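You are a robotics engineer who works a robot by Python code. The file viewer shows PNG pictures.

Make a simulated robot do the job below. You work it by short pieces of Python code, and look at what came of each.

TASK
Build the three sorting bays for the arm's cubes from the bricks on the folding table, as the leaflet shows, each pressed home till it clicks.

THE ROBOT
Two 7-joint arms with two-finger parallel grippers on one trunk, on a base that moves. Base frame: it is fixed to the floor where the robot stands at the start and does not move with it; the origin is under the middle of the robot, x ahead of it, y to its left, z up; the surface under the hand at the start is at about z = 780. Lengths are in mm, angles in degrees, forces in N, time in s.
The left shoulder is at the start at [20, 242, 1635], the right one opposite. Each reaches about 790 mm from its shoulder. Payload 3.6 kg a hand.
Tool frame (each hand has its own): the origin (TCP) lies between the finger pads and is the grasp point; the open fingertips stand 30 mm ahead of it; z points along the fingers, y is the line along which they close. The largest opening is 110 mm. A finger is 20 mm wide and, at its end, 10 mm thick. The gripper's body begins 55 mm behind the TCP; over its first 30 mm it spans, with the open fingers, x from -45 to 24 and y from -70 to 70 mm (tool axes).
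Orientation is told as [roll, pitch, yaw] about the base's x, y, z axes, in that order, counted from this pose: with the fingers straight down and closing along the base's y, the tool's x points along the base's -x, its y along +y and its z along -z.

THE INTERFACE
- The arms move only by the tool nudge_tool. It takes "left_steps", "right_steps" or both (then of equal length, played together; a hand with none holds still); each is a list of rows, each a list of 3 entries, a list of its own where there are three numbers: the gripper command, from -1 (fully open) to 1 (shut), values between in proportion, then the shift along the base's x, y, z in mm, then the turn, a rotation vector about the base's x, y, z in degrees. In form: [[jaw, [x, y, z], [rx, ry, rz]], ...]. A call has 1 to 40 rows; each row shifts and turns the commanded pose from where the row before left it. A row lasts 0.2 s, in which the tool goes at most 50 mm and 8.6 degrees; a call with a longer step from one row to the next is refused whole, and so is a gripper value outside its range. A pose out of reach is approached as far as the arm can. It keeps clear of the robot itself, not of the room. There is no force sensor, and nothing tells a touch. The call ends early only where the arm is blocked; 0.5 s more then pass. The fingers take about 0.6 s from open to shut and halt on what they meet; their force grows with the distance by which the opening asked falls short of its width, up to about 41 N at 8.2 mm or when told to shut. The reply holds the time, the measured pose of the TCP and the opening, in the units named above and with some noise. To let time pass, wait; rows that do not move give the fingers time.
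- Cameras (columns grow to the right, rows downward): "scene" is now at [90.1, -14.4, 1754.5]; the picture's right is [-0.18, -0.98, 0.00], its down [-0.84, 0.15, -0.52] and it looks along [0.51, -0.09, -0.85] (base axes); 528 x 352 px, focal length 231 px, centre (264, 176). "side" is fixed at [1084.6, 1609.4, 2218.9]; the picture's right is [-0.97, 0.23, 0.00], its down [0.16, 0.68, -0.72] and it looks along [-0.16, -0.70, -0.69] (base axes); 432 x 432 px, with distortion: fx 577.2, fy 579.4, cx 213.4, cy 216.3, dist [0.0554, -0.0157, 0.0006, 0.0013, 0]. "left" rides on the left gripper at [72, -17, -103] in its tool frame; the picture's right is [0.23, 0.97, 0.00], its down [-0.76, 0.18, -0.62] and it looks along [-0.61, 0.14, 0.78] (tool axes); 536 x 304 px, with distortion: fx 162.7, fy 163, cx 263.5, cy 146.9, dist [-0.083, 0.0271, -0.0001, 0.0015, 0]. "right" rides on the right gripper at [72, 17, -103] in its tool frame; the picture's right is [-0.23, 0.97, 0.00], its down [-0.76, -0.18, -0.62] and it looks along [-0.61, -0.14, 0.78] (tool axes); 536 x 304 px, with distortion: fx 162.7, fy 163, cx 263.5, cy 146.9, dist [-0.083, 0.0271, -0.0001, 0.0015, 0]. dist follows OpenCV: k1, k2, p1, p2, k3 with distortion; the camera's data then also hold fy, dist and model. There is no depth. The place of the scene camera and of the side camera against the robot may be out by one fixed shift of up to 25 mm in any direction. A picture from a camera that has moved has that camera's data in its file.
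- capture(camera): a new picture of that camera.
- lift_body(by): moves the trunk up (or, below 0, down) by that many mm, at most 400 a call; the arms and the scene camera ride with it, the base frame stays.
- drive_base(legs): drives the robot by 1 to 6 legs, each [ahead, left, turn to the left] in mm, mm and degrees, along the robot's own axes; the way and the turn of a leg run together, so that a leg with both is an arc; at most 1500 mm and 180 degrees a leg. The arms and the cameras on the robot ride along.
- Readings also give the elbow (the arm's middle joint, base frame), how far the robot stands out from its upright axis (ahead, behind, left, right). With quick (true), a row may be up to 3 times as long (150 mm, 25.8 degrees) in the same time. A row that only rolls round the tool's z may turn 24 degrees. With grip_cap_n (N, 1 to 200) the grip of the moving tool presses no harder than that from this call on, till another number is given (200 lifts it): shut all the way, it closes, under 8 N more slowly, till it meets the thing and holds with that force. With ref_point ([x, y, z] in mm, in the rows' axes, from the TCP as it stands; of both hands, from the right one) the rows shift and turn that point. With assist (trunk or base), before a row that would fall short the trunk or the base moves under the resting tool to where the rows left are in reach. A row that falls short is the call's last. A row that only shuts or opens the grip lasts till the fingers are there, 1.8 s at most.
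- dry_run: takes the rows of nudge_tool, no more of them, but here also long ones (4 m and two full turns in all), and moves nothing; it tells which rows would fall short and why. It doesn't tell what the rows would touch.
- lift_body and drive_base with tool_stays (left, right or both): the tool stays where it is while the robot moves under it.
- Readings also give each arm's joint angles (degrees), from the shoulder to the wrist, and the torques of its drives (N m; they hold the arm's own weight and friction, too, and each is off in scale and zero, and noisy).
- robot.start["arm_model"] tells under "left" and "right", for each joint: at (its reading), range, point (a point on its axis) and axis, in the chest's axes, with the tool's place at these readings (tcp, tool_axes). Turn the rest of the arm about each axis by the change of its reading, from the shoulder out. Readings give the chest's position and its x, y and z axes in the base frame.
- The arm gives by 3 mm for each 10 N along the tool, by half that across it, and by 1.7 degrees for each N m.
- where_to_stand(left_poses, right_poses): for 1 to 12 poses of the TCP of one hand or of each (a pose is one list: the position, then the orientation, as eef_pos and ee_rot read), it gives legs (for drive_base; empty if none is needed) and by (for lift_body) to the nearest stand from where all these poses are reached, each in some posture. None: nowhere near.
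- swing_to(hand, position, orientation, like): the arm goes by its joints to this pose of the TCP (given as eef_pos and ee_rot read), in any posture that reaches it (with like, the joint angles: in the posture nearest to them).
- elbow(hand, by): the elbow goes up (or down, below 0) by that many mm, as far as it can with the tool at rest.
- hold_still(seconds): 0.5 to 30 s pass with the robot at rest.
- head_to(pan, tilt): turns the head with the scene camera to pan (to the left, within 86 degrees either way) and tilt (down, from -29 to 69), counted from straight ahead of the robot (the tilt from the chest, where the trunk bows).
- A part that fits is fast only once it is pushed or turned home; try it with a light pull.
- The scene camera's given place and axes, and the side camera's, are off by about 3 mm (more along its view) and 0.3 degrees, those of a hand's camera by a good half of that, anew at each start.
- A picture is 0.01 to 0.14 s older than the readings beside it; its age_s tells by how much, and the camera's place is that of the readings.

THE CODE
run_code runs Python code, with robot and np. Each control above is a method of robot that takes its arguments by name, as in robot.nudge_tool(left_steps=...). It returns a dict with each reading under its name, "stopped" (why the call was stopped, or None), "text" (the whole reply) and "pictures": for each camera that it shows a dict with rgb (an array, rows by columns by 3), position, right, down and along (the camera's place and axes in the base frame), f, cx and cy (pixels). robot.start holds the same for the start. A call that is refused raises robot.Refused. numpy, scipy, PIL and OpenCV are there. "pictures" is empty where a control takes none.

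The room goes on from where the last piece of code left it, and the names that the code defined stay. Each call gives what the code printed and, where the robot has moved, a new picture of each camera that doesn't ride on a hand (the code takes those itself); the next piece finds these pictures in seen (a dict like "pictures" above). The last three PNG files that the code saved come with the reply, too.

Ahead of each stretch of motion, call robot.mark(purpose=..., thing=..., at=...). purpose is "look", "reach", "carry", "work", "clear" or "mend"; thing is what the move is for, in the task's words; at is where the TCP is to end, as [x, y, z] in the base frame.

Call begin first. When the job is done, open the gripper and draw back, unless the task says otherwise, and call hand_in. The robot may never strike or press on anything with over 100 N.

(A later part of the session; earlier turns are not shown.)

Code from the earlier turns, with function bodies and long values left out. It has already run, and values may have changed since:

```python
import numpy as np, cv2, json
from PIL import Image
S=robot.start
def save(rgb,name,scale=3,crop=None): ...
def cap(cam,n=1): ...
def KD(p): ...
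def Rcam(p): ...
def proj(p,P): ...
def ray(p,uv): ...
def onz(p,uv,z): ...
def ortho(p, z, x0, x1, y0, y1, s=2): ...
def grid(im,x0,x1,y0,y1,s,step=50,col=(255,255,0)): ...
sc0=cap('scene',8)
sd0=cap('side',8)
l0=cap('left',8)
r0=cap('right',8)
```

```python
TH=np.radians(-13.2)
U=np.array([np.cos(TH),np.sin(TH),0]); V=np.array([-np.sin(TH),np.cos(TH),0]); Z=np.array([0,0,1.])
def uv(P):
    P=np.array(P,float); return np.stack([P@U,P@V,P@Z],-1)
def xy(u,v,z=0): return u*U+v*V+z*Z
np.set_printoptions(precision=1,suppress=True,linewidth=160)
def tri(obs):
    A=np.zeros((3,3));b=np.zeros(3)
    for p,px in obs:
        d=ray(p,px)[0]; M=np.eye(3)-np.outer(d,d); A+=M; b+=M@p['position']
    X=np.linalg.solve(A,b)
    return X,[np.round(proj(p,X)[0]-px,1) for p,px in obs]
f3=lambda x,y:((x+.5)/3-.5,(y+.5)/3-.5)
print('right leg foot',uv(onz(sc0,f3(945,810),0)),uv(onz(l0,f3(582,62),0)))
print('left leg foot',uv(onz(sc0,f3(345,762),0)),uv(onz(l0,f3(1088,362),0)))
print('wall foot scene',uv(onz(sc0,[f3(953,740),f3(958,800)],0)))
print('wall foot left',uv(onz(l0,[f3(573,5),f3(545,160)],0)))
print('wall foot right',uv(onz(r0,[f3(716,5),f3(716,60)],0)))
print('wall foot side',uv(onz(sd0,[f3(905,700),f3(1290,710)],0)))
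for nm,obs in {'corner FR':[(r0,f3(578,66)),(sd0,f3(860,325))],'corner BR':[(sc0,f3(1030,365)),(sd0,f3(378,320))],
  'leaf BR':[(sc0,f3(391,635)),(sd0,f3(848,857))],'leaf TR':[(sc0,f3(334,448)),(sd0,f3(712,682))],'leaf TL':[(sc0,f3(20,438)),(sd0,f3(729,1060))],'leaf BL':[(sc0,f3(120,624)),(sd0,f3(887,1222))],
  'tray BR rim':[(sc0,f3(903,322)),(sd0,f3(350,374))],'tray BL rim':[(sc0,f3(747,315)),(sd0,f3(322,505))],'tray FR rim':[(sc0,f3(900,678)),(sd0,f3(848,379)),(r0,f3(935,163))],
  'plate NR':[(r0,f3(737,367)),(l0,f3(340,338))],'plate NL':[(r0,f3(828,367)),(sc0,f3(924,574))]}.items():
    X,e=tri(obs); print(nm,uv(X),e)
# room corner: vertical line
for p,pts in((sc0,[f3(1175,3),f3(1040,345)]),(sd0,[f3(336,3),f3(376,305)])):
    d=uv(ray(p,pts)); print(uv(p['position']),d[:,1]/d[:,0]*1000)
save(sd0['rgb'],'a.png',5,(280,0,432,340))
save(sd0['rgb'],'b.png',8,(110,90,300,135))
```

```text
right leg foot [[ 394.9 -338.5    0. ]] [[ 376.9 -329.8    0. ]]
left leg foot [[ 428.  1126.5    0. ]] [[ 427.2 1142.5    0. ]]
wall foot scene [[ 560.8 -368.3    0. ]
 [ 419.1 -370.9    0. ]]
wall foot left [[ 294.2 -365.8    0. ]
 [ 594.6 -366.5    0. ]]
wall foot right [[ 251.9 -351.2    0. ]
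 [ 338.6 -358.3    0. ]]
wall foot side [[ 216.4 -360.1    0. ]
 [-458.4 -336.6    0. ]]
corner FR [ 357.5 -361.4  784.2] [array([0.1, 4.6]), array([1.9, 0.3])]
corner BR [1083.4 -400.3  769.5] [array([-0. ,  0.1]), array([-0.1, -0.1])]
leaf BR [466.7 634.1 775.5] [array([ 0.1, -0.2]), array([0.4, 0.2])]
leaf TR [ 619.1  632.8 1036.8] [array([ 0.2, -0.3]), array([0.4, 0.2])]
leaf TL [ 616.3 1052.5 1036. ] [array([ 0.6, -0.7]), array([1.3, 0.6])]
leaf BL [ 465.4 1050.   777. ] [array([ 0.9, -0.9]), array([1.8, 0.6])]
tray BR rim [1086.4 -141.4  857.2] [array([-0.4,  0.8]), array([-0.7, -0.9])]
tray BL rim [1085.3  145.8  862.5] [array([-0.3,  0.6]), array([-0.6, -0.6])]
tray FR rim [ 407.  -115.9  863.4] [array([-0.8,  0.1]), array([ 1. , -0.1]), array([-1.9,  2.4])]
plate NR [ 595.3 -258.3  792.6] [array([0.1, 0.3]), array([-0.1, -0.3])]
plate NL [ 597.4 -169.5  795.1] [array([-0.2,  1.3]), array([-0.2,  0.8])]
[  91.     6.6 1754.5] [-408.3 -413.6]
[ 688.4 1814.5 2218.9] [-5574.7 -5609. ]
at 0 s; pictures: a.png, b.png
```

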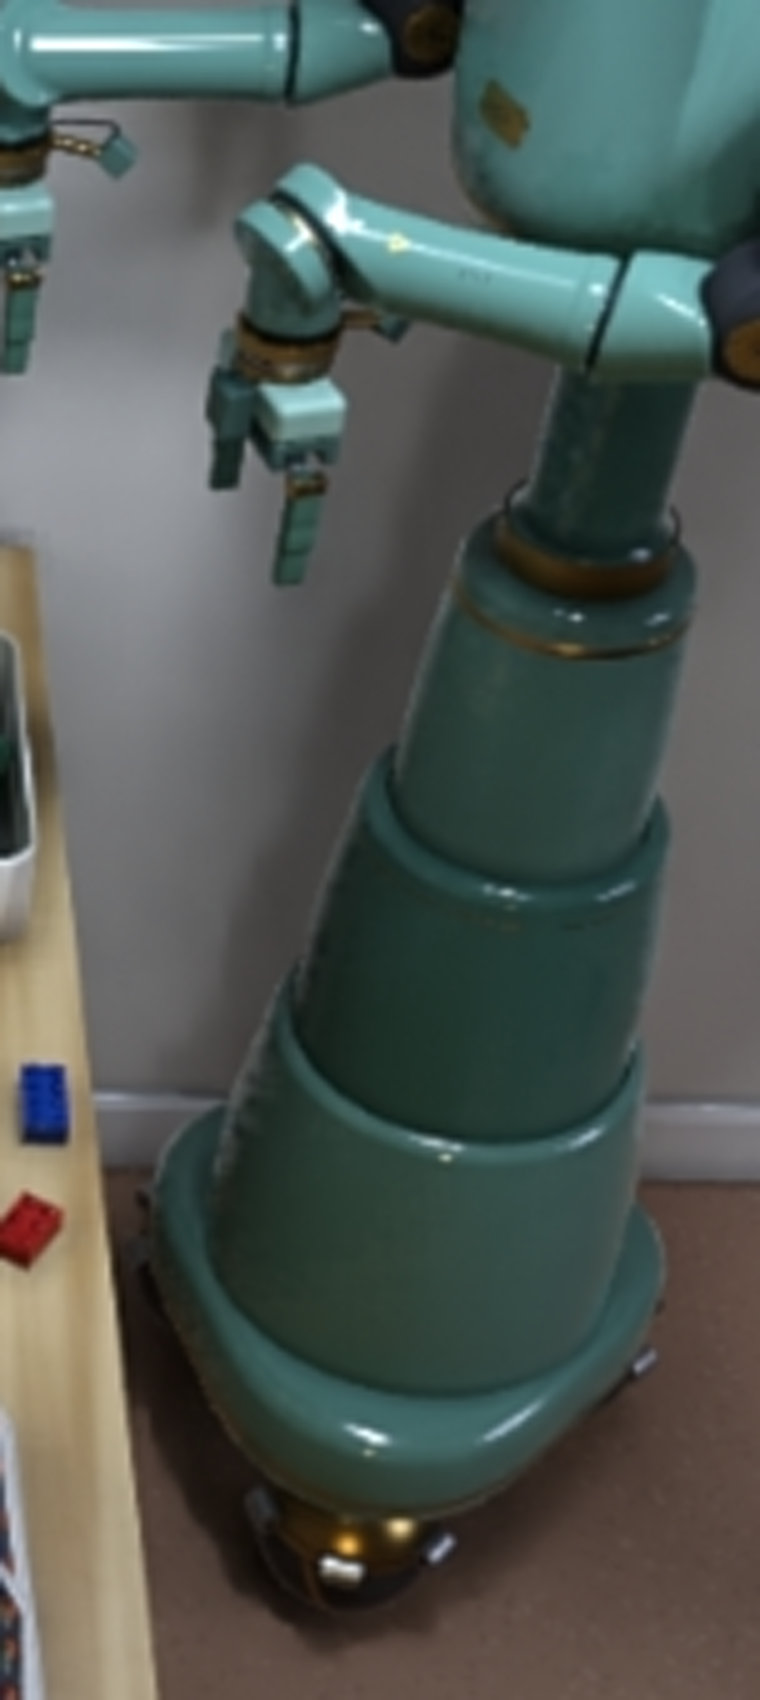

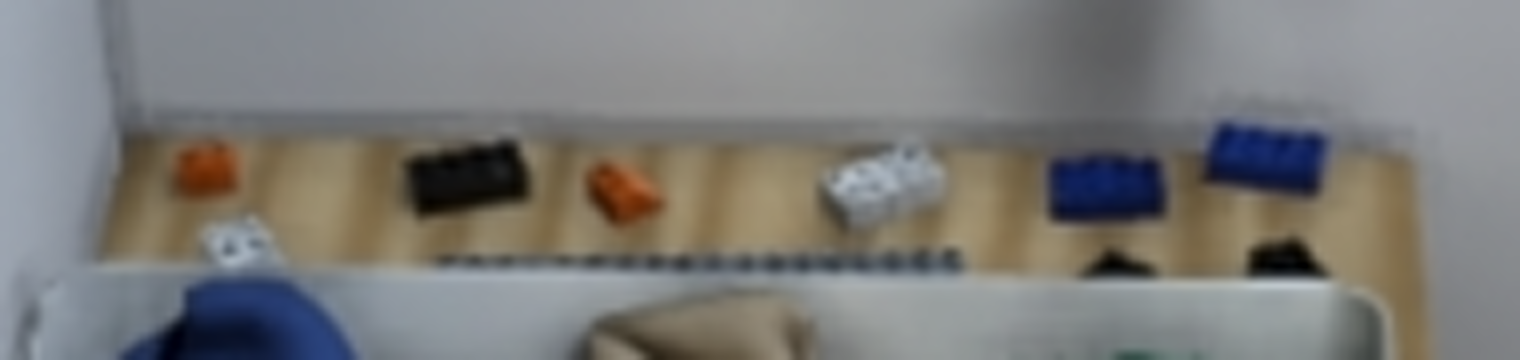

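```python
TH=np.radians(-15.3)
U=np.array([np.cos(TH),np.sin(TH),0]); V=np.array([-np.sin(TH),np.cos(TH),0])
def onplane(p,px,P0,n):
    d=ray(p,px); t=((np.array(P0)-p['position'])@n)/(d@n); return p['position']+d*t[:,None]
n=sd0['position'].copy(); n[2]=0; n/=np.linalg.norm(n); e=np.array([n[1],-n[0],0])
g=lambda x,y:(280+(x+.5)/5-.5,(y+.5)/5-.5)
for nm,px in {'torso front':g(455,100),'torso front low':g(470,200),'neck L':g(540,450),'neck R':g(685,450),'cone1 L':g(462,560),'cone1 R':g(695,580),'c1 bottom L':g(398,760),'c1 bottom R':g(657,800),'c2L':g(365,790),'c2R':g(668,830),'c3L':g(278,1000),'c3R':g(642,1070),'c3bL':g(212,1230),'c3bR':g(615,1290)}.items():
    P=onplane(sd0,px,[0,0,0],n)[0]; print(nm,round(P@e),round(P[2]))
print('wheels',onz(sd0,[g(345,1570),g(140,1250),g(643,1362)],50))
print('base rim',onz(sd0,[g(370,1510),g(155,1220),g(665,1270),g(180,1140),g(560,1450),g(230,1400)],130))
print('base from left cam',onz(l0,[f3(680,5),f3(740,45),f3(860,70),f3(920,50),f3(940,5)],130))
print('corners',uv(tri([(r0,f3(578,66)),(sd0,f3(860,325))])[0]),uv(tri([(sc0,f3(1030,365)),(sd0,f3(378,320))])[0]))
print('front edge',uv(onz(sc0,[f3(30,657),f3(500,695),f3(900,728),f3(1070,742)],780)))
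print('front edge r',uv(onz(r0,[f3(578,66),f3(900,78),f3(1400,98)],780)))
print('right edge r',uv(onz(r0,[f3(578,66),f3(605,270),f3(655,515)],780)))
print('back edge',uv(onz(sc0,[f3(255,320),f3(600,338),f3(1028,362)],780)))
```

```text
torso front 170 1331
torso front low 147 1263
neck L 61 1086
neck R -35 1106
cone1 L 98 984
cone1 R -67 1004
c1 bottom L 111 792
c1 bottom R -86 806
c2L 132 756
c2R -101 780
c3L 167 515
c3R -137 534
c3bL 186 215
c3bR -173 273
wheels [[ 112.9  183.4   50. ]
 [ 158.6 -235.6   50. ]
 [-267.4   15.4   50. ]]
base rim [[ 100.9  179.4  130. ]
 [ 164.5 -202.3  130. ]
 [-292.4  -28.1  130. ]
 [ 101.  -302.3  130. ]
 [ -95.1  154.   130. ]
 [ 176.4   31.1  130. ]]
base from left cam [[ 164.1 -193.5  130. ]
 [ 197.   -81.8  130. ]
 [ 183.8  139.8  130. ]
 [ 129.2  236.1  130. ]
 [  61.5  246.2  130. ]]
corners [ 370.5 -348.   784.2] [1097.3 -360.3  769.5]
front edge [[ 358.8 1165.6  780. ]
 [ 365.1  456.5  780. ]
 [ 369.1 -115.3  780. ]
 [ 370.8 -349.9  780. ]]
front edge r [[ 362.2 -348.1  780. ]
 [ 362.6 -112.8  780. ]
 [ 359.3  263.6  780. ]]
right edge r [[ 362.2 -348.1  780. ]
 [ 514.  -355.1  780. ]
 [ 834.3 -352.4  780. ]]
back edge [[1072.7 1184.   780. ]
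 [1084.9  481.5  780. ]
 [1094.9 -353.5  780. ]]
at 0 s; pictures: none, as the robot has not moved
```

```python
from scipy.spatial.transform import Rotation as Ro
from scipy.optimize import least_squares
AM=S['arm_model']
R0=np.diag([-1.,1,-1])
def rpy2R(r): return Ro.from_euler('xyz',r,degrees=True).as_matrix()@R0
def R2rpy(R): return Ro.from_matrix(R@R0.T).as_euler('xyz',degrees=True)
def Rz(a): return Ro.from_euler('z',a,degrees=True).as_matrix()
def fk(h,q):
    m=AM[h]; R=np.eye(3); t=np.zeros(3); pts=[]; axs=[]
    for i in range(7):
        a=np.array(m['axis'][i]); a=a/np.linalg.norm(a); p=np.array(m['point'][i])
        pts.append(R@p+t); axs.append(R@a)
        Ri=Ro.from_rotvec(a*np.radians(q[i]-m['at'][i])).as_matrix()
        t=R@(p-Ri@p)+t; R=R@Ri
    return R@np.array(m['tcp'])+t, R@np.array(m['tool_axes']).T, np.array(pts), np.array(axs)
def chest(stand):  # stand=(u,v,phi,by)
    return xy(stand[0],stand[1],1635+stand[3]), Rz(stand[2]+np.degrees(TH))
def ik(h,stand,P,R,q0,w=0.002,margin=3):
    c,Rc=chest(stand); Pl=Rc.T@(np.array(P)-c); Rl=Rc.T@R
    rg=np.array(AM[h]['range']); lo=rg[:,0]+margin; hi=rg[:,1]-margin
    q0=np.clip(q0,lo+.1,hi-.1)
    def f(q):
        p,r,_,_=fk(h,q)
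        return np.r_[p-Pl,Ro.from_matrix(r@Rl.T).as_rotvec()*300,(q-q0)*w]
    s=least_squares(f,q0,bounds=(lo,hi),max_nfev=80)
    pts=fk(h,s.x)[2]@Rc.T+c
    return s.x,np.linalg.norm(s.fun[:6]),uv(pts)
def Rtool(yaw,tilt=0,tilt2=0):
    # yaw in table frame; tilt about tool's closing axis (positive: fingers lean away from camera side)
    return Rz(yaw+np.degrees(TH))@Ro.from_euler('y',-tilt,degrees=True).as_matrix()@Ro.from_euler('x',tilt2,degrees=True).as_matrix()@R0
def pose(u,v,z,yaw,tilt=0): return list(xy(u,v,z))+list(R2rpy(Rtool(yaw,tilt)))
def wts(poses,h='right'):
    r=robot.where_to_stand(**{h+'_poses':poses}); 
    if r.get('legs') is None: return None
    x,y,a=st['robot x, y, heading']
    for l in r['legs']:
        d=Rz(a)@np.array([l[0],l[1],0]); x+=d[0]; y+=d[1]; a+=l[2]
    return uv([x,y,0])[:2].round(),round(a-np.degrees(TH)),r['by'],r['legs']
st=S
for nm,ps in {'w6C':[pose(1000,-197,820,y) for y in (-60,)],'w6C2':[pose(1000,-197,820,120)],'w6C tilt':[pose(1000,-197,820,-90,10)],'orC':[pose(1039,-302,820,-90)],'orC0':[pose(1039,-302,820,0,15)],'orC20':[pose(1039,-302,820,0,25)],'blB':[pose(898,-298,820,-90)],
   'plate':[pose(650,-215,830,0),pose(850,-215,830,0),pose(620,-190,830,-90),pose(876,-190,830,-90)],'orA':[pose(1026,591,820,0)],'green':[pose(1027,335,820,0)]}.items():
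    print(nm,'R',wts(ps),'L',wts(ps,'left'))
```

```text
w6C R None L (array([236., -14.]), -75, -500.0, [[225.0, -75.0, 0.0], [0.0, 0.0, -90.0]])
w6C2 R None L (array([236., -14.]), -75, -500.0, [[225.0, -75.0, 0.0], [0.0, 0.0, -90.0]])
w6C tilt R None L (array([236., -14.]), -75, -500.0, [[225.0, -75.0, 0.0], [0.0, 0.0, -90.0]])
orC R None L None
orC0 R None L None
orC20 R None L (array([236., -14.]), -75, -500.0, [[225.0, -75.0, 0.0], [0.0, 0.0, -90.0]])
blB R (array([236., -14.]), 45, -400.0, [[225.0, -75.0, 0.0], [0.0, 0.0, 30.0]]) L (array([236., -14.]), -75, -500.0, [[225.0, -75.0, 0.0], [0.0, 0.0, -90.0]])
plate R (array([236., -14.]), 45, -400.0, [[225.0, -75.0, 0.0], [0.0, 0.0, 30.0]]) L (array([236., -14.]), -75, -400.0, [[225.0, -75.0, 0.0], [0.0, 0.0, -90.0]])
orA R (array([262., 460.]), 75, -500.0, [[375.0, 375.0, 0.0], [0.0, 0.0, 60.0]]) L (array([262., 460.]), -75, -500.0, [[375.0, 375.0, 0.0], [0.0, 0.0, -90.0]])
green R (array([249., 223.]), 75, -500.0, [[300.0, 150.0, 0.0], [0.0, 0.0, 60.0]]) L (array([262., 460.]), -75, -500.0, [[375.0, 375.0, 0.0], [0.0, 0.0, -90.0]])
at 0 s; pictures: scene, side
```

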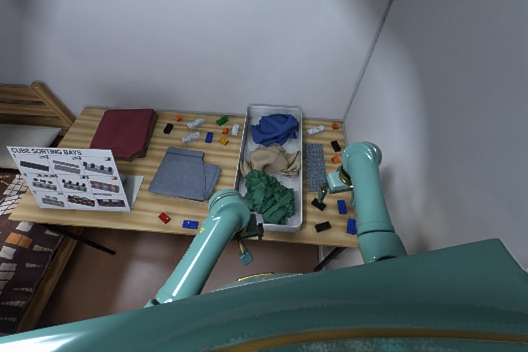

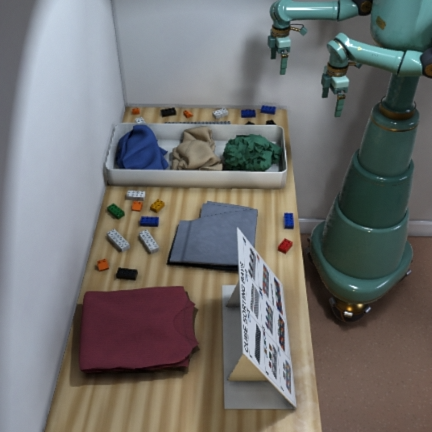

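```python
import time
from scipy.spatial.transform import Slerp
print('bed',uv(onz(sc0,[f3(250,690),f3(100,985)],250)),uv(onz(l0,[f3(1160,480),f3(1600,170)],250)))
print('cloth',uv(tri([(sc0,f3(888,372)),(sd0,f3(425,378))])[0]),uv(tri([(sc0,f3(893,465)),(sd0,f3(620,382))])[0]))
LOG=[]
def upd(r):
    global st
    st=dict(st); st.update({k:v for k,v in r.items() if k!='pictures'}); LOG.append({k:v for k,v in r.items() if k not in('pictures','text')}); return r
def cur(h='left'): return np.array(st[h+'_eef_pos'],float), rpy2R(st[h+'_ee_rot'])
def stand_now():
    x,y,a=st['robot x, y, heading']; p=uv([x,y,0]); return np.array([p[0],p[1],a-np.degrees(TH),st['chest position'][2]-1635])
def tyaw(R):
    return R2rpy(Rz(-np.degrees(TH))@R)
def show(h='left'):
    p,R=cur(h); print('t',st['t'],'stopped',st['stopped'],h,'tcp',uv(p),'rot',tyaw(R),'w',st[h+'_grip_width'],'elbow',uv(st[h+'_elbow']),'q',st[h+'_joint angles'],'stand',stand_now())
def jaw(w): return float(np.clip(1-w/55.,-1,1))
def mkpath(p0,R0_,w0,wps,v=45,wmax=8.0,blend=40,ease=True,nmin=1):
    # wps: list of (pos, R, opening); returns list of (pos,R,opening) per row
    Ps=[np.array(p0,float)]+[np.array(w[0],float) for w in wps]; Rs=[R0_]+[w[1] for w in wps]; Ws=[w0]+[w[2] for w in wps]
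    dense=[];rv=[];ws=[]
    T=[0]
    for i in range(len(wps)):
        T.append(T[-1]+max(np.linalg.norm(Ps[i+1]-Ps[i])/v,np.degrees(Ro.from_matrix(Rs[i+1]@Rs[i].T).magnitude())/wmax,1e-3))
    T=np.array(T); sl=Slerp(T,Ro.from_matrix(np.array(Rs))); Ps=np.array(Ps)
    def at(t):
        p=np.array([np.interp(t,T,Ps[:,k]) for k in range(3)])
        for i in range(1,len(T)-1):
            b=min(blend/v,(T[i]-T[i-1])/2,(T[i+1]-T[i])/2)
            if abs(t-T[i])<b:
                s=(t-T[i]+b)/(2*b)
                A=Ps[i]+(Ps[i-1]-Ps[i])*b/(T[i]-T[i-1]); B=Ps[i]+(Ps[i+1]-Ps[i])*b/(T[i+1]-T[i])
                p=(1-s)**2*A+2*s*(1-s)*Ps[i]+s*s*B
        return p,sl(np.clip(t,0,T[-1])).as_matrix(),float(np.interp(t,T,Ws))
    n=max(nmin,int(np.ceil(T[-1])))
    sp=np.ones(n)
    if ease and T[-1]>1.2:
        n=max(nmin,int(np.ceil(T[-1]+1.2))); sp=np.ones(n); sp[0]=.5; sp[-1]=.3
        if n>4: sp[-2]=.75
        while sp.sum()<T[-1]: sp=np.insert(sp,1,1.)
    ts=np.cumsum(sp)/sp.sum()*T[-1]
    return [at(t) for t in ts]
def torows(p0,R0_,path):
    rows=[];p=np.array(p0,float);R=R0_
    for q,Q,w in path:
        rows.append([jaw(w),[float(x) for x in q-p],[float(x) for x in np.degrees(Ro.from_matrix(Q@R.T).as_rotvec())]]); p=q;R=Q
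    return rows
def leg_to(frm,to):
    dth=np.radians(to[2]-frm[2]); d=(Rz(-frm[2])@np.array([to[0]-frm[0],to[1]-frm[1],0]))[:2]
    if abs(dth)>1e-6:
        Vm=np.array([[np.sin(dth),-(1-np.cos(dth))],[1-np.cos(dth),np.sin(dth)]])/dth; d=np.linalg.solve(Vm,d)
    return [float(d[0]),float(d[1]),float(np.degrees(dth))]
def arc_pts(frm,leg,n=10):
    out=[]
    for s in np.linspace(0,1,n+1):
        th=np.radians(leg[2])*s; d=np.array(leg[:2])*s
        if abs(th)>1e-6: d=np.array([[np.sin(th),-(1-np.cos(th))],[1-np.cos(th),np.sin(th)]])/th@d
        e=Rz(frm[2])@np.r_[d,0]; out.append([frm[0]+e[0],frm[1]+e[1],frm[2]+np.degrees(th)])
    return np.array(out)
print(arc_pts(stand_now(),leg_to(stand_now(),(165,800,0))))
qL=np.array(st['left_joint angles'])
sL=(250,330,-80,-500)
for nm,P,yw in [('w6B',(891,480,820),-50),('w6B hover',(860,450,950),-50),('w6A',(995,479,820),-45),('travel',(650,150,1020),-50)]:
    for q0 in ([20,60,0,60,0,-100,0],[20,80,-60,60,0,-100,0],[20,80,-60,60,90,-100,0]):
        q,e,pts=ik('left',sL,xy(*P),Rtool(yw),np.array(q0,float)); print(nm,q,round(e,1),pts[3])
```

```text
bed [[ 475.6 1256.3  250. ]
 [ -75.  1256.2  250. ]] [[ 505.7 1432.5  250. ]
 [-339.1 1408.2  250. ]]
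cloth [978.8 -81.3 856.9] [732.  -80.4 878.6]
[[ -1.   -0.7  15.3]
 [  5.9  81.   13.8]
 [ 15.  162.6  12.2]
 [ 26.3 243.8  10.7]
 [ 39.7 324.7   9.2]
 [ 55.3 405.2   7.7]
 [ 73.  485.3   6.1]
 [ 92.8 564.9   4.6]
 [114.8 643.9   3.1]
 [138.8 722.3   1.5]
 [165.  800.    0. ]]
w6B [ -48.6   27.1   79.7   98.1  102.5 -131.2   21.9] 0.0 [622.5 573.9 956.2]
w6B [ -54.    28.    77.6   98.1  102.7 -123.9   20.2] 0.0 [624.4 587.7 976.2]
w6B [  38.9  125.9 -112.6   98.1  143.2  -32.9  -23.9] 0.0 [ 736.9  507.4 1253.5]
w6B hover [ -63.    32.7   93.5  112.8  140.2 -154.1   56.7] 0.0 [ 643.3  603.5 1024.7]
w6B hover [ -63.    32.7   93.5  112.8  140.2 -154.1   56.7] 0.0 [ 643.3  603.5 1024.7]
w6B hover [ 19.3 144.  -95.2 111.5 161.  -41.  -28.8] 7.8 [ 681.3  467.8 1356.3]
w6A [   4.8   45.3   99.7   66.5   43.6 -142.9  -10.3] 0.0 [731.9 383.  936.6]
w6A [  -4.    44.5   95.8   66.5   57.2 -144.4   -1.8] 0.0 [724.2 410.9 933.6]
w6A [  61.7  116.  -117.    66.5  146.2  -59.4  -16.7] 0.0 [ 760.5  507.8 1177.3]
travel [  77.6  -20.    60.4  136.4  -29.3 -161.   -14.4] 39.0 [ 461.7   45.  1084.4]
travel [   0.7   86.    19.4  138.5  153.  -135.   130. ] 0.0 [ 803.4  379.6 1123.3]
travel [ 17.1 109.5  -8.6 138.5 139.6 -98.8 103. ] 0.0 [ 782.1  405.9 1239.5]
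at 0 s; pictures: none, as the robot has not moved
```

```python
def ike(h,stand,P,R,q0,ez,margin=0):
    c,Rc=chest(stand); Pl=Rc.T@(np.array(P)-c); Rl=Rc.T@R
    def f(q):
        p,r,pts,_=fk(h,q)
        return np.r_[p-Pl,Ro.from_matrix(r@Rl.T).as_rotvec()*300,(pts[3][2]+c[2]-ez)*0.02]
    s=least_squares(f,np.array(q0,float),max_nfev=100)
    q=(s.x+180)%360-180
    return q,np.linalg.norm(s.fun[:6]),uv(fk(h,q)[2]@Rc.T+c)
M=(250,130,-80,-400)
tests=[('travel',(200,800,0,-400),(430,1320,1115),30),('w6B',M,(891,480,820),-50),('w6B hov',M,(870,450,950),-50),('yel',M,(879,300,820),-20),('mid',M,(850,100,1000),-20),('far0',M,(850,-222,825),0),('near0',M,(650,-222,825),0),('near0 hov',M,(650,-222,930),0),('far-90',M,(876,-190,825),-90),('near-90',M,(620,-190,825),-90),
 ('blueD',(200,130,-80,-400),(446,-329,820),-90),('red',(200,600,-80,-400),(424,481,820),-90),('orA',(255,500,-80,-400),(1026,591,820),0)]
for br in ([10,70,-10,90,110,-110,60],[10,70,-10,90,-10,110,0]):
  print(br)
  for nm,s_,P,yw in tests:
    q,e,pts=ike('left',s_,xy(*P),Rtool(yw),br,max(1130,P[2]+150)); print(nm.ljust(10),q,round(e,1),pts[3])
```

```text
[10, 70, -10, 90, 110, -110, 60]
travel     [  76.6  109.7  -66.8  118.9  139.9 -119.8   81.5] 0.0 [ 144.3 1344.5 1265. ]
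w6B        [  -8.6   71.7 -154.    52.8   73.1   77.8   38.6] 0.0 [ 771.8  245.1 1130. ]
w6B hov    [ 111.9  159.4  -90.7   82.2  107.1 -115.4   -9.5] 0.0 [ 581.1  433.9 1130. ]
yel        [-68.9  32.9  54.8  88.2  94.2 -79.5  32.9] 0.0 [ 638.9  408.4 1130. ]
mid        [ -64.6   49.8   72.5  116.7  119.5 -123.4   90.7] 0.0 [ 716.3  353.6 1150. ]
far0       [ 56.2  55.6 -76.4  52.8 106.3 -79.3  98.7] 0.0 [ 758.8   27.5 1130. ]
near0      [ 58.4  54.7 -86.5  90.9  93.7 -81.  142.6] 0.0 [ 755.9   21.6 1130. ]
near0 hov  [  51.5   57.9  -60.4  102.1  105.5 -109.5  154.3] 0.0 [ 765.6   43.2 1130. ]
far-90     [ 51.1  60.  -70.5  54.5 105.8 -79.4   5.1] 0.0 [ 769.4   53.3 1130. ]
near-90    [ 56.8  57.  -87.8 101.   89.7 -81.5  61.4] 0.0 [ 762.    34.6 1130. ]
blueD      [  70.3   23.2 -100.6   67.4  101.7  -78.5   60.3] 0.0 [ 585.  -105.2 1130. ]
red        [  67.5   46.9 -130.3  138.8   57.8  -83.3  122.5] 0.0 [ 686.4  458.  1130. ]
orA        [-44.7  64.   30.9  43.2 111.  -77.3  38.9] 0.0 [ 767.2  640.3 1130. ]
[10, 70, -10, 90, -10, 110, 0]
travel     [ 94.5  -3.4  79.7 118.9  40.1 119.8  52.7] 0.0 [ 531.3 1051.8 1265. ]
w6B        [  -8.6   71.7 -154.    52.8  -63.   -77.8  -97.5] 0.0 [ 771.8  245.1 1130. ]
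w6B hov    [  28.5   66.7  142.1   82.2  -30.4 -115.4  -90.2] 0.0 [ 785.9  173.2 1130. ]
yel        [ 60.2  52.6 137.8  88.2 -49.1 -79.4 -69.4] 0.0 [ 771.5   59.5 1130. ]
mid        [  73.3   15.3   92.   116.7  -33.8 -123.3  -28.3] 0.0 [ 649.  -104.4 1150. ]
far0       [  56.2   55.6  -76.4   52.9 -118.7   79.3 -126.3] 0.0 [ 758.8   27.5 1130. ]
near0      [  58.4   54.7  -86.5   91.  -132.5   81.   -83.7] 0.0 [ 755.9   21.6 1130. ]
near0 hov  [  51.5   57.9  -60.4  102.1  105.5 -109.5  154.3] 0.0 [ 765.6   43.2 1130. ]
far-90     [-108.6  169.7  -71.1   54.5   74.2   79.4   78.3] 0.0 [ 622.1 -112.  1130. ]
near-90    [-90.7 130.3  47.2 101.   94.  -55.8  60.5] 0.2 [ 750.   -23.  1212.7]
blueD      [-109.7  156.8   79.3   67.4  101.7  -78.5   60.3] 0.0 [ 585.  -105.2 1130. ]
red        [-112.5  133.1   49.7  138.8 -170.2   83.3 -105.4] 0.0 [ 686.4  458.  1130. ]
orA        [ 51.4  60.1 141.6  43.2 -67.5 -77.2 -10.1] 0.0 [ 788.2  477.7 1130. ]
at 0 s; pictures: none, as the robot has not moved
```

```python
sR=(195,820,0,0)
c,Rc=chest(sR)
PL=c+Rc@np.array([320,560,-110.]); RL=Rtool(40)
qT,e,pts=ike('left',sR,PL,RL,[20,70,-30,100,120,-120,80],1635-50); print(qT,e,pts[3],uv(PL))
robot.mark(purpose='look',thing='leaflet',at=[float(x) for x in PL])
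r=upd(robot.drive_base(legs=[leg_to(stand_now(),sR)])); print(r['text']); show()
```

```text
[  14.2   77.9   12.7   96.1  153.4 -163.1  117.2] 1.9945197415129731e-10 [ 256.6 1368.2 1585. ] [ 515. 1380. 1525.]
t: 5.3
left_eef_pos: [684.2, 690.7, 1124.9]
left_ee_rot: [0.1, 0.0, -15.2]
left_grip_width: 110.2
left_joint angles: [4.3, 0.5, -41.5, 90.9, 41.4, -115.0, 79.7]
left_joint torques: [6.79, -5.26, 0.43, 7.21, 0.05, -0.14, -0.06]
left_elbow: [524.0, 933.2, 1323.7]
right_eef_pos: [680.5, 348.0, 1109.4]
right_ee_rot: [0.0, 0.0, -15.2]
right_grip_width: 109.9
right_joint angles: [7.7, -3.3, 14.5, 83.2, 30.1, -109.3, 21.2]
right_joint torques: [9.51, 0.93, -0.24, 5.33, 0.1, 0.11, -0.05]
right_elbow: [429.0, 489.0, 1327.5]
trunk travel left (down, up): [-748.0, 15.0]
robot x, y, heading: [402.0, 733.0, -15.1]
stands out: [422.0, 312.0, 306.0, 369.0]
chest position: [402.4, 732.1, 1634.3]
chest axes: [[0.965, -0.2622, 0.0004], [0.2622, 0.965, 0.0012], [-0.0007, -0.0011, 1.0]]
head pan, tilt: [-10.2, 58.7]
t 5.3 stopped None left tcp [ 477.7  846.8 1124.9] rot [0.1 0.  0.1] w 110.2 elbow [ 259.2 1038.4 1323.7] q [4.3, 0.5, -41.5, 90.9, 41.4, -115.0, 79.7] stand [194.3 813.1   0.2  -0.7]
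at 5 s; pictures: scene, side
```

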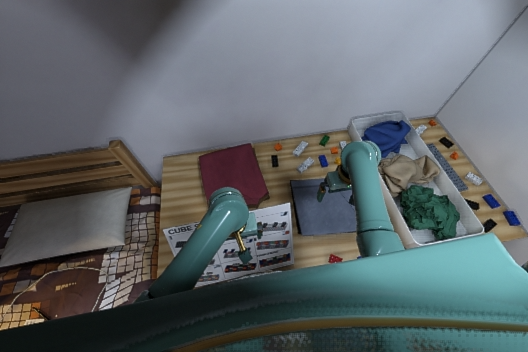

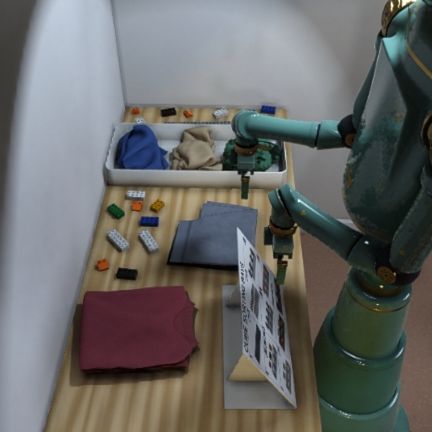

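```python
l1=cap('left',8); sc1=cap('scene',8); sd1=cap('side',4); r1=cap('right',6)
LC=[xy(*uvz) for uvz in [(0,0,0)]]
TH0=np.radians(-13.2); U0=np.array([np.cos(TH0),np.sin(TH0),0]); V0=np.array([-np.sin(TH0),np.cos(TH0),0])
old=lambda a,b,c:a*U0+b*V0+c*Z
TL,TR,BL,BR=old(616.3,1052.5,1036),old(619.1,632.8,1036.8),old(465.4,1050,777),old(466.7,634.1,775.5)
print(uv([TL,TR,BL,BR]))
def leaf(p,s=3,m=15,box=None):
    ex=(TR-TL+BR-BL); ex/=np.linalg.norm(ex); ey=(BL-TL+BR-TR); ey/=np.linalg.norm(ey)
    a0,a1,b0,b1=box or (-m,420+m,-m,300+m)
    A,B=np.meshgrid(np.arange(a0,a1,1/s),np.arange(b0,b1,1/s))
    P=TL+A.ravel()[:,None]*ex+B.ravel()[:,None]*ey
    q=proj(p,P).astype(np.float32)
    return cv2.remap(np.ascontiguousarray(p['rgb']),q[:,0].reshape(A.shape),q[:,1].reshape(A.shape),cv2.INTER_LANCZOS4)
Image.fromarray(leaf(l1)).save('a.png'); Image.fromarray(leaf(sc1)).save('b.png'); save(sd1['rgb'],'c.png',4,(220,0,432,340))
```

```text
[[ 577.3 1074.4 1036. ]
 [ 595.5  655.1 1036.8]
 [ 426.6 1066.3  777. ]
 [ 443.2  650.8  775.5]]
at 5 s; pictures: a.png, b.png, c.png
```

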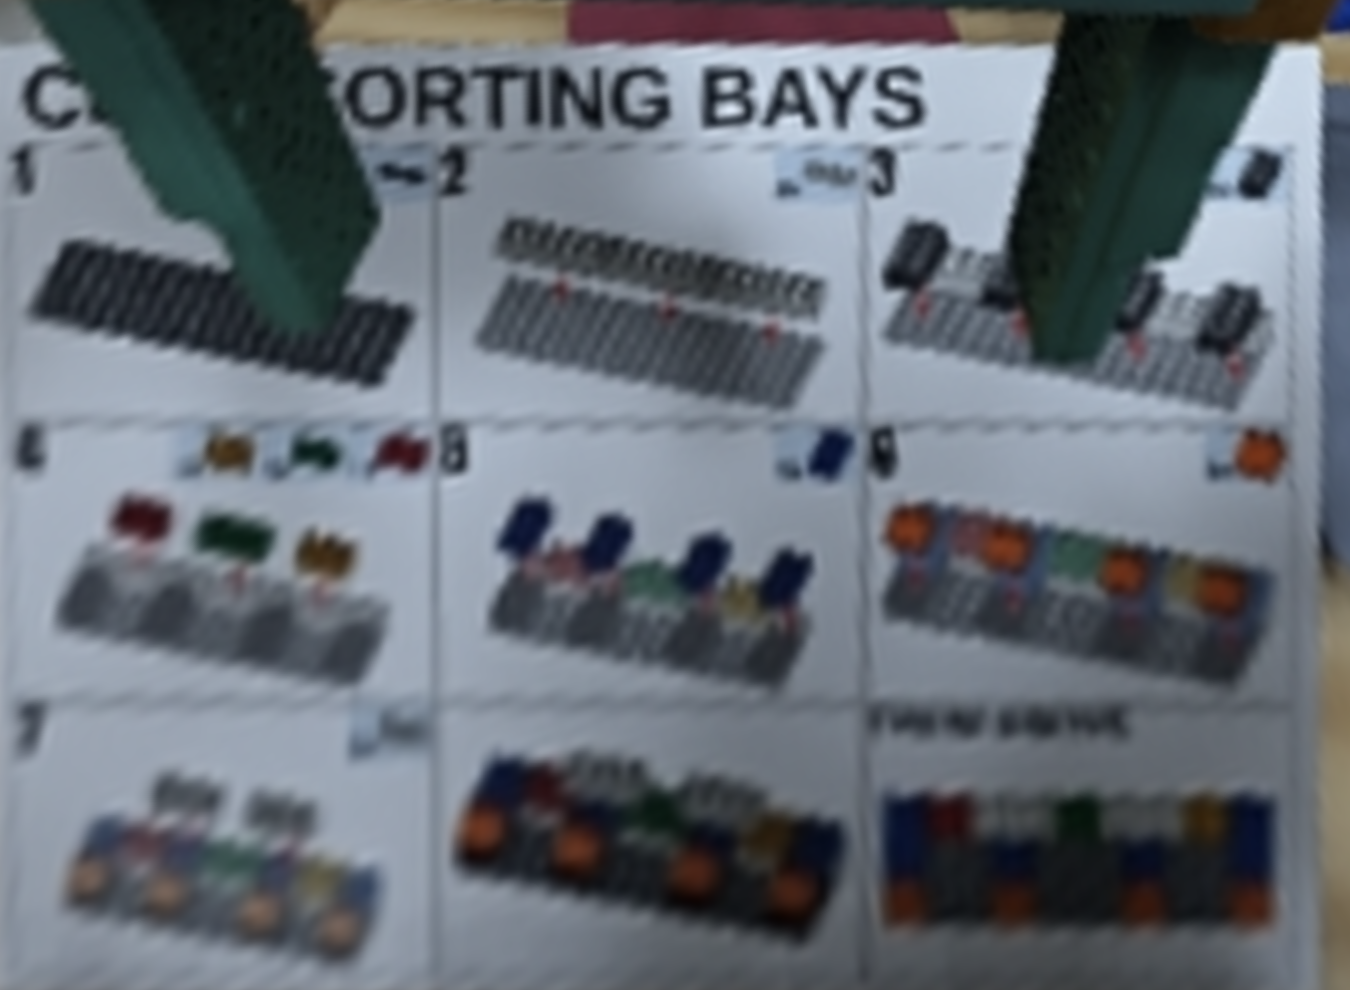

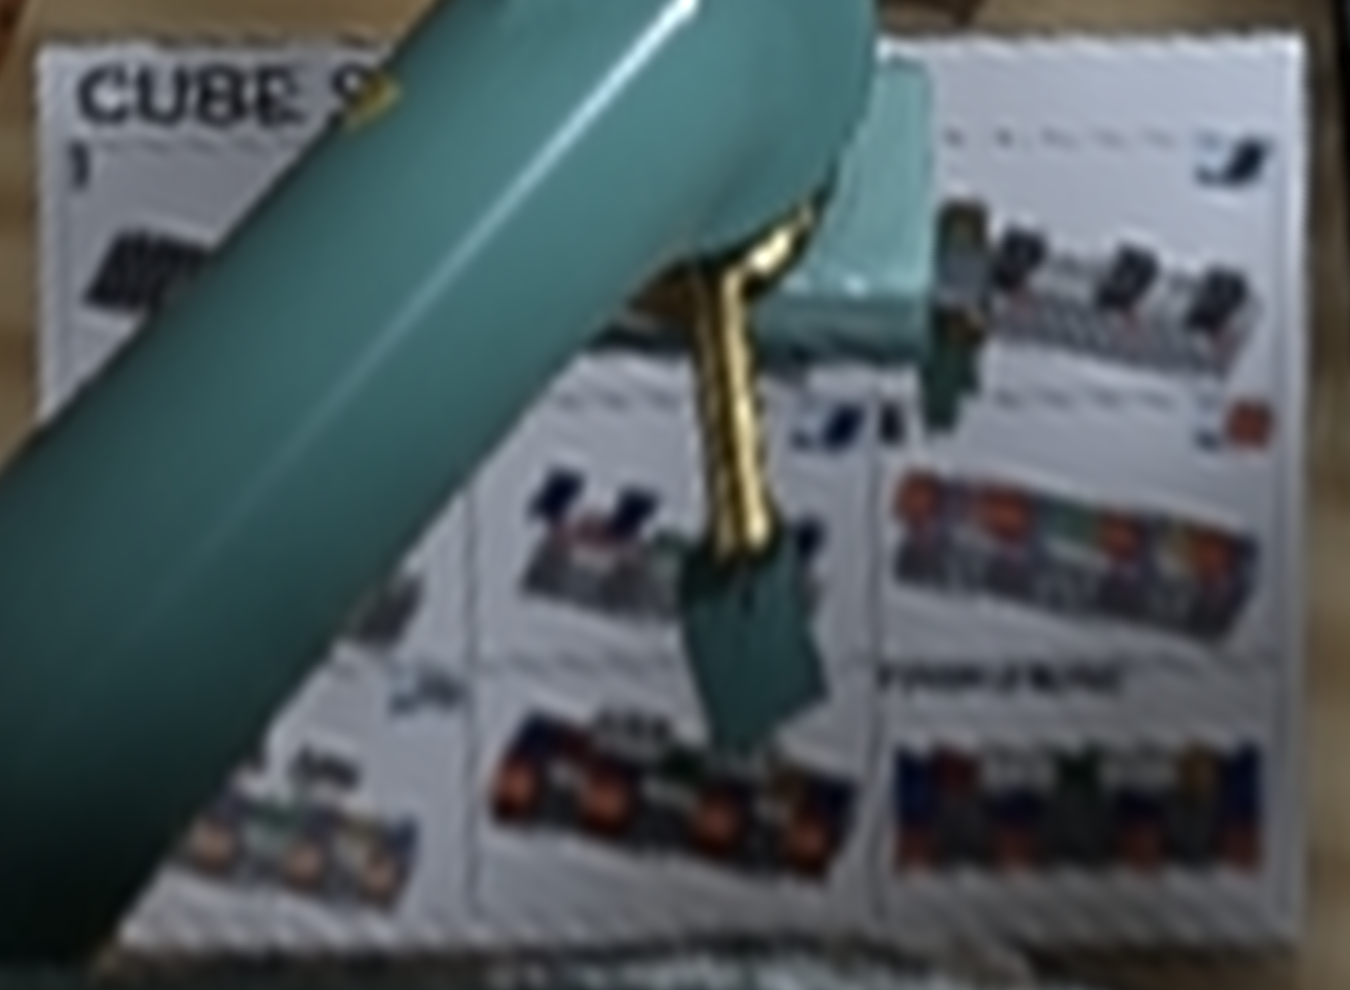

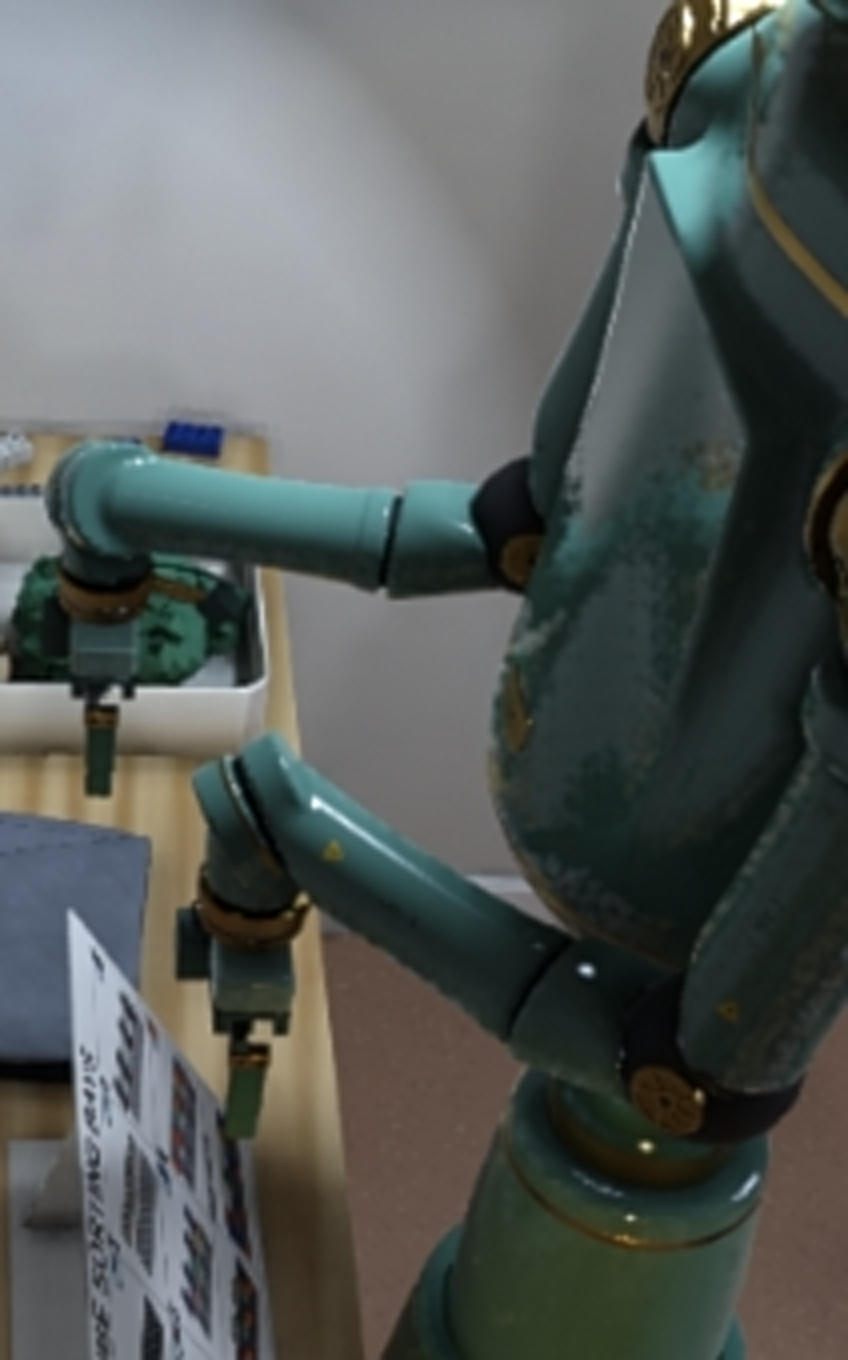

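```python
l1=cap('left',24)
def enh(im,lo=1,hi=99.5,g=0.7):
    a,b=np.percentile(im,[lo,hi]); return (np.clip((im.astype(float)-a)/(b-a),0,1)**g*255).astype(np.uint8)
Image.fromarray(enh(leaf(l1,6,box=(130,420,215,305)))).save('a.png')
Image.fromarray(enh(leaf(l1,6,box=(130,420,120,220)))).save('b.png')
Image.fromarray(enh(leaf(l1,7,box=(-15,135,120,310)))).save('c.png')
```

```text
at 5 s; pictures: a.png, b.png, c.png
```

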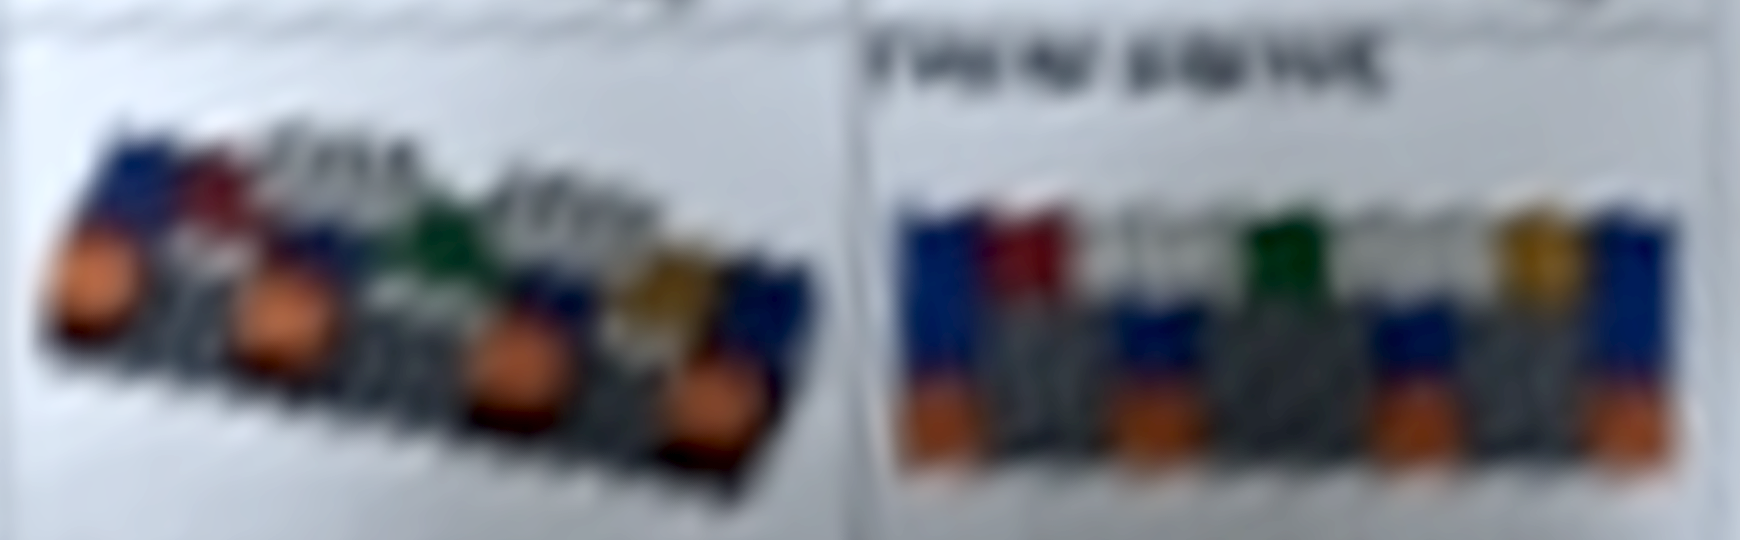

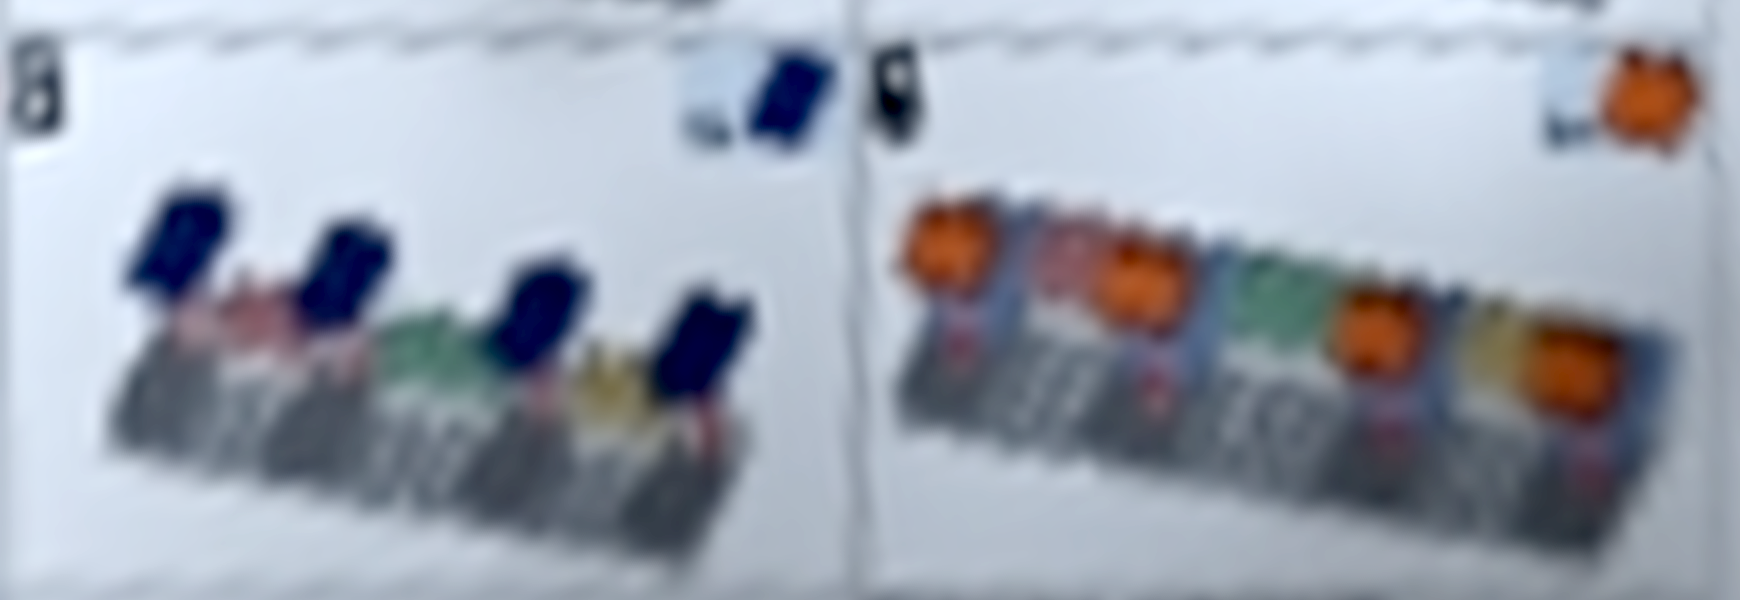

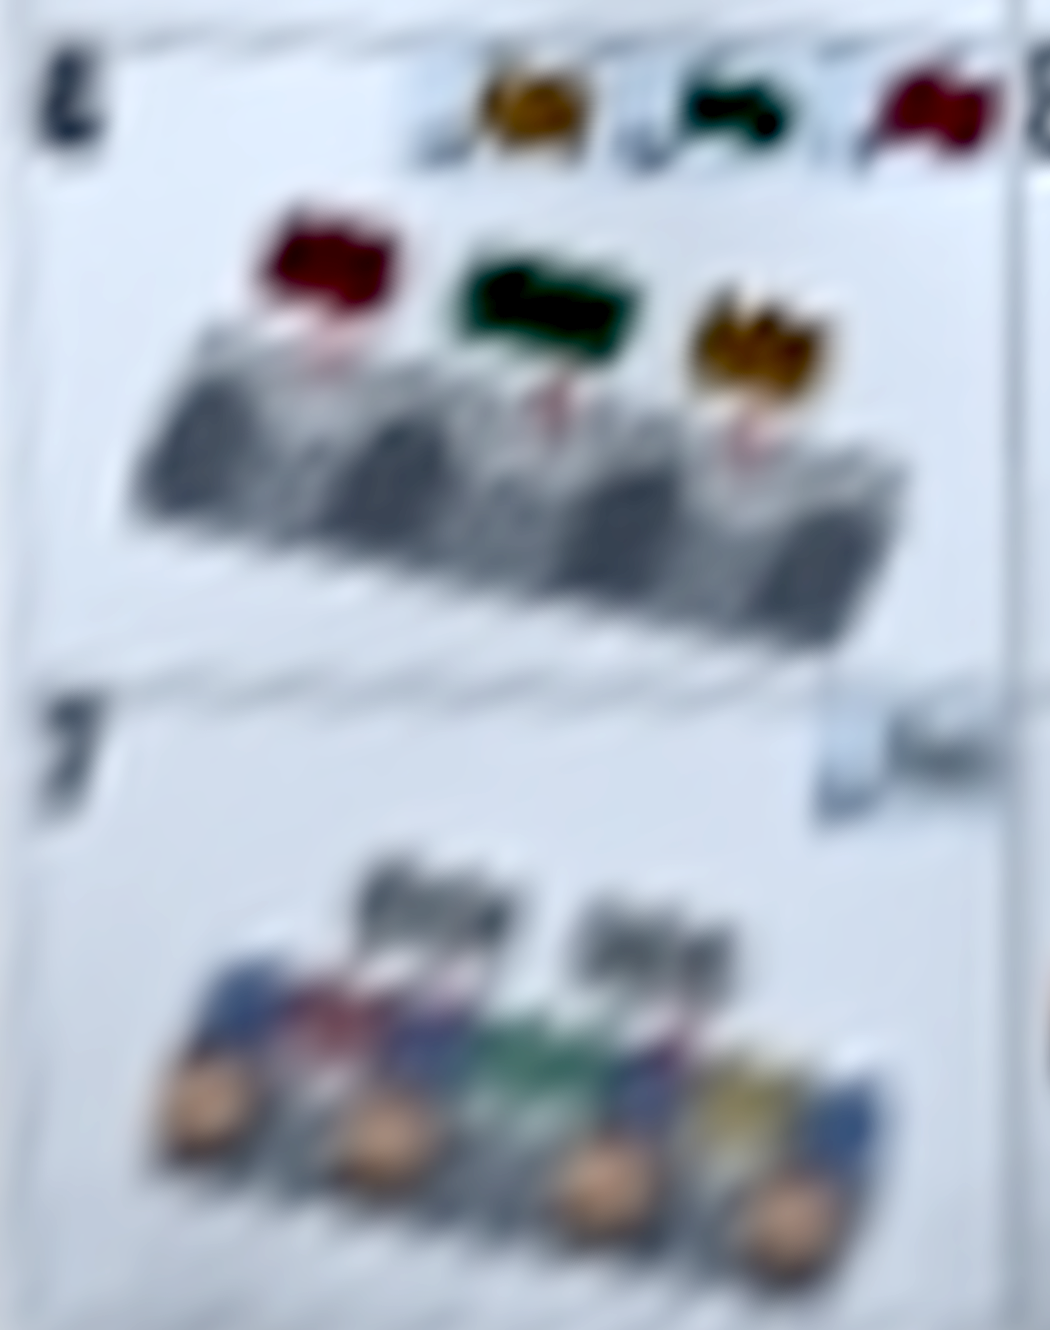

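```python
p,R=cur(); robot.mark(purpose='look',thing='leaflet',at=[float(p[0]),float(p[1]),float(p[2]-130)])
r=upd(robot.lift_body(by=-130)); show(); show('right')
l2=cap('left',16)
Image.fromarray(enh(leaf(l2,3.5))).save('a.png')
Image.fromarray(enh(leaf(l2,6,box=(130,420,120,310)))).save('b.png')
```

```text
t 7.4 stopped None left tcp [478.3 846.7 994.2] rot [0.  0.  0.1] w 110.2 elbow [ 260.5 1039.6 1195.3] q [4.3, 0.5, -41.6, 91.1, 41.1, -114.8, 79.8] stand [ 194.3  812.9    0.2 -128.9]
t 7.4 stopped None right tcp [565.4 516.2 980. ] rot [-0.1  0.   0.1] w 109.9 elbow [ 287.9  584.4 1197.8] q [7.7, -3.3, 14.5, 83.5, 30.2, -109.3, 21.2] stand [ 194.3  812.9    0.2 -128.9]
at 7 s; pictures: scene, side, a.png, b.png
```

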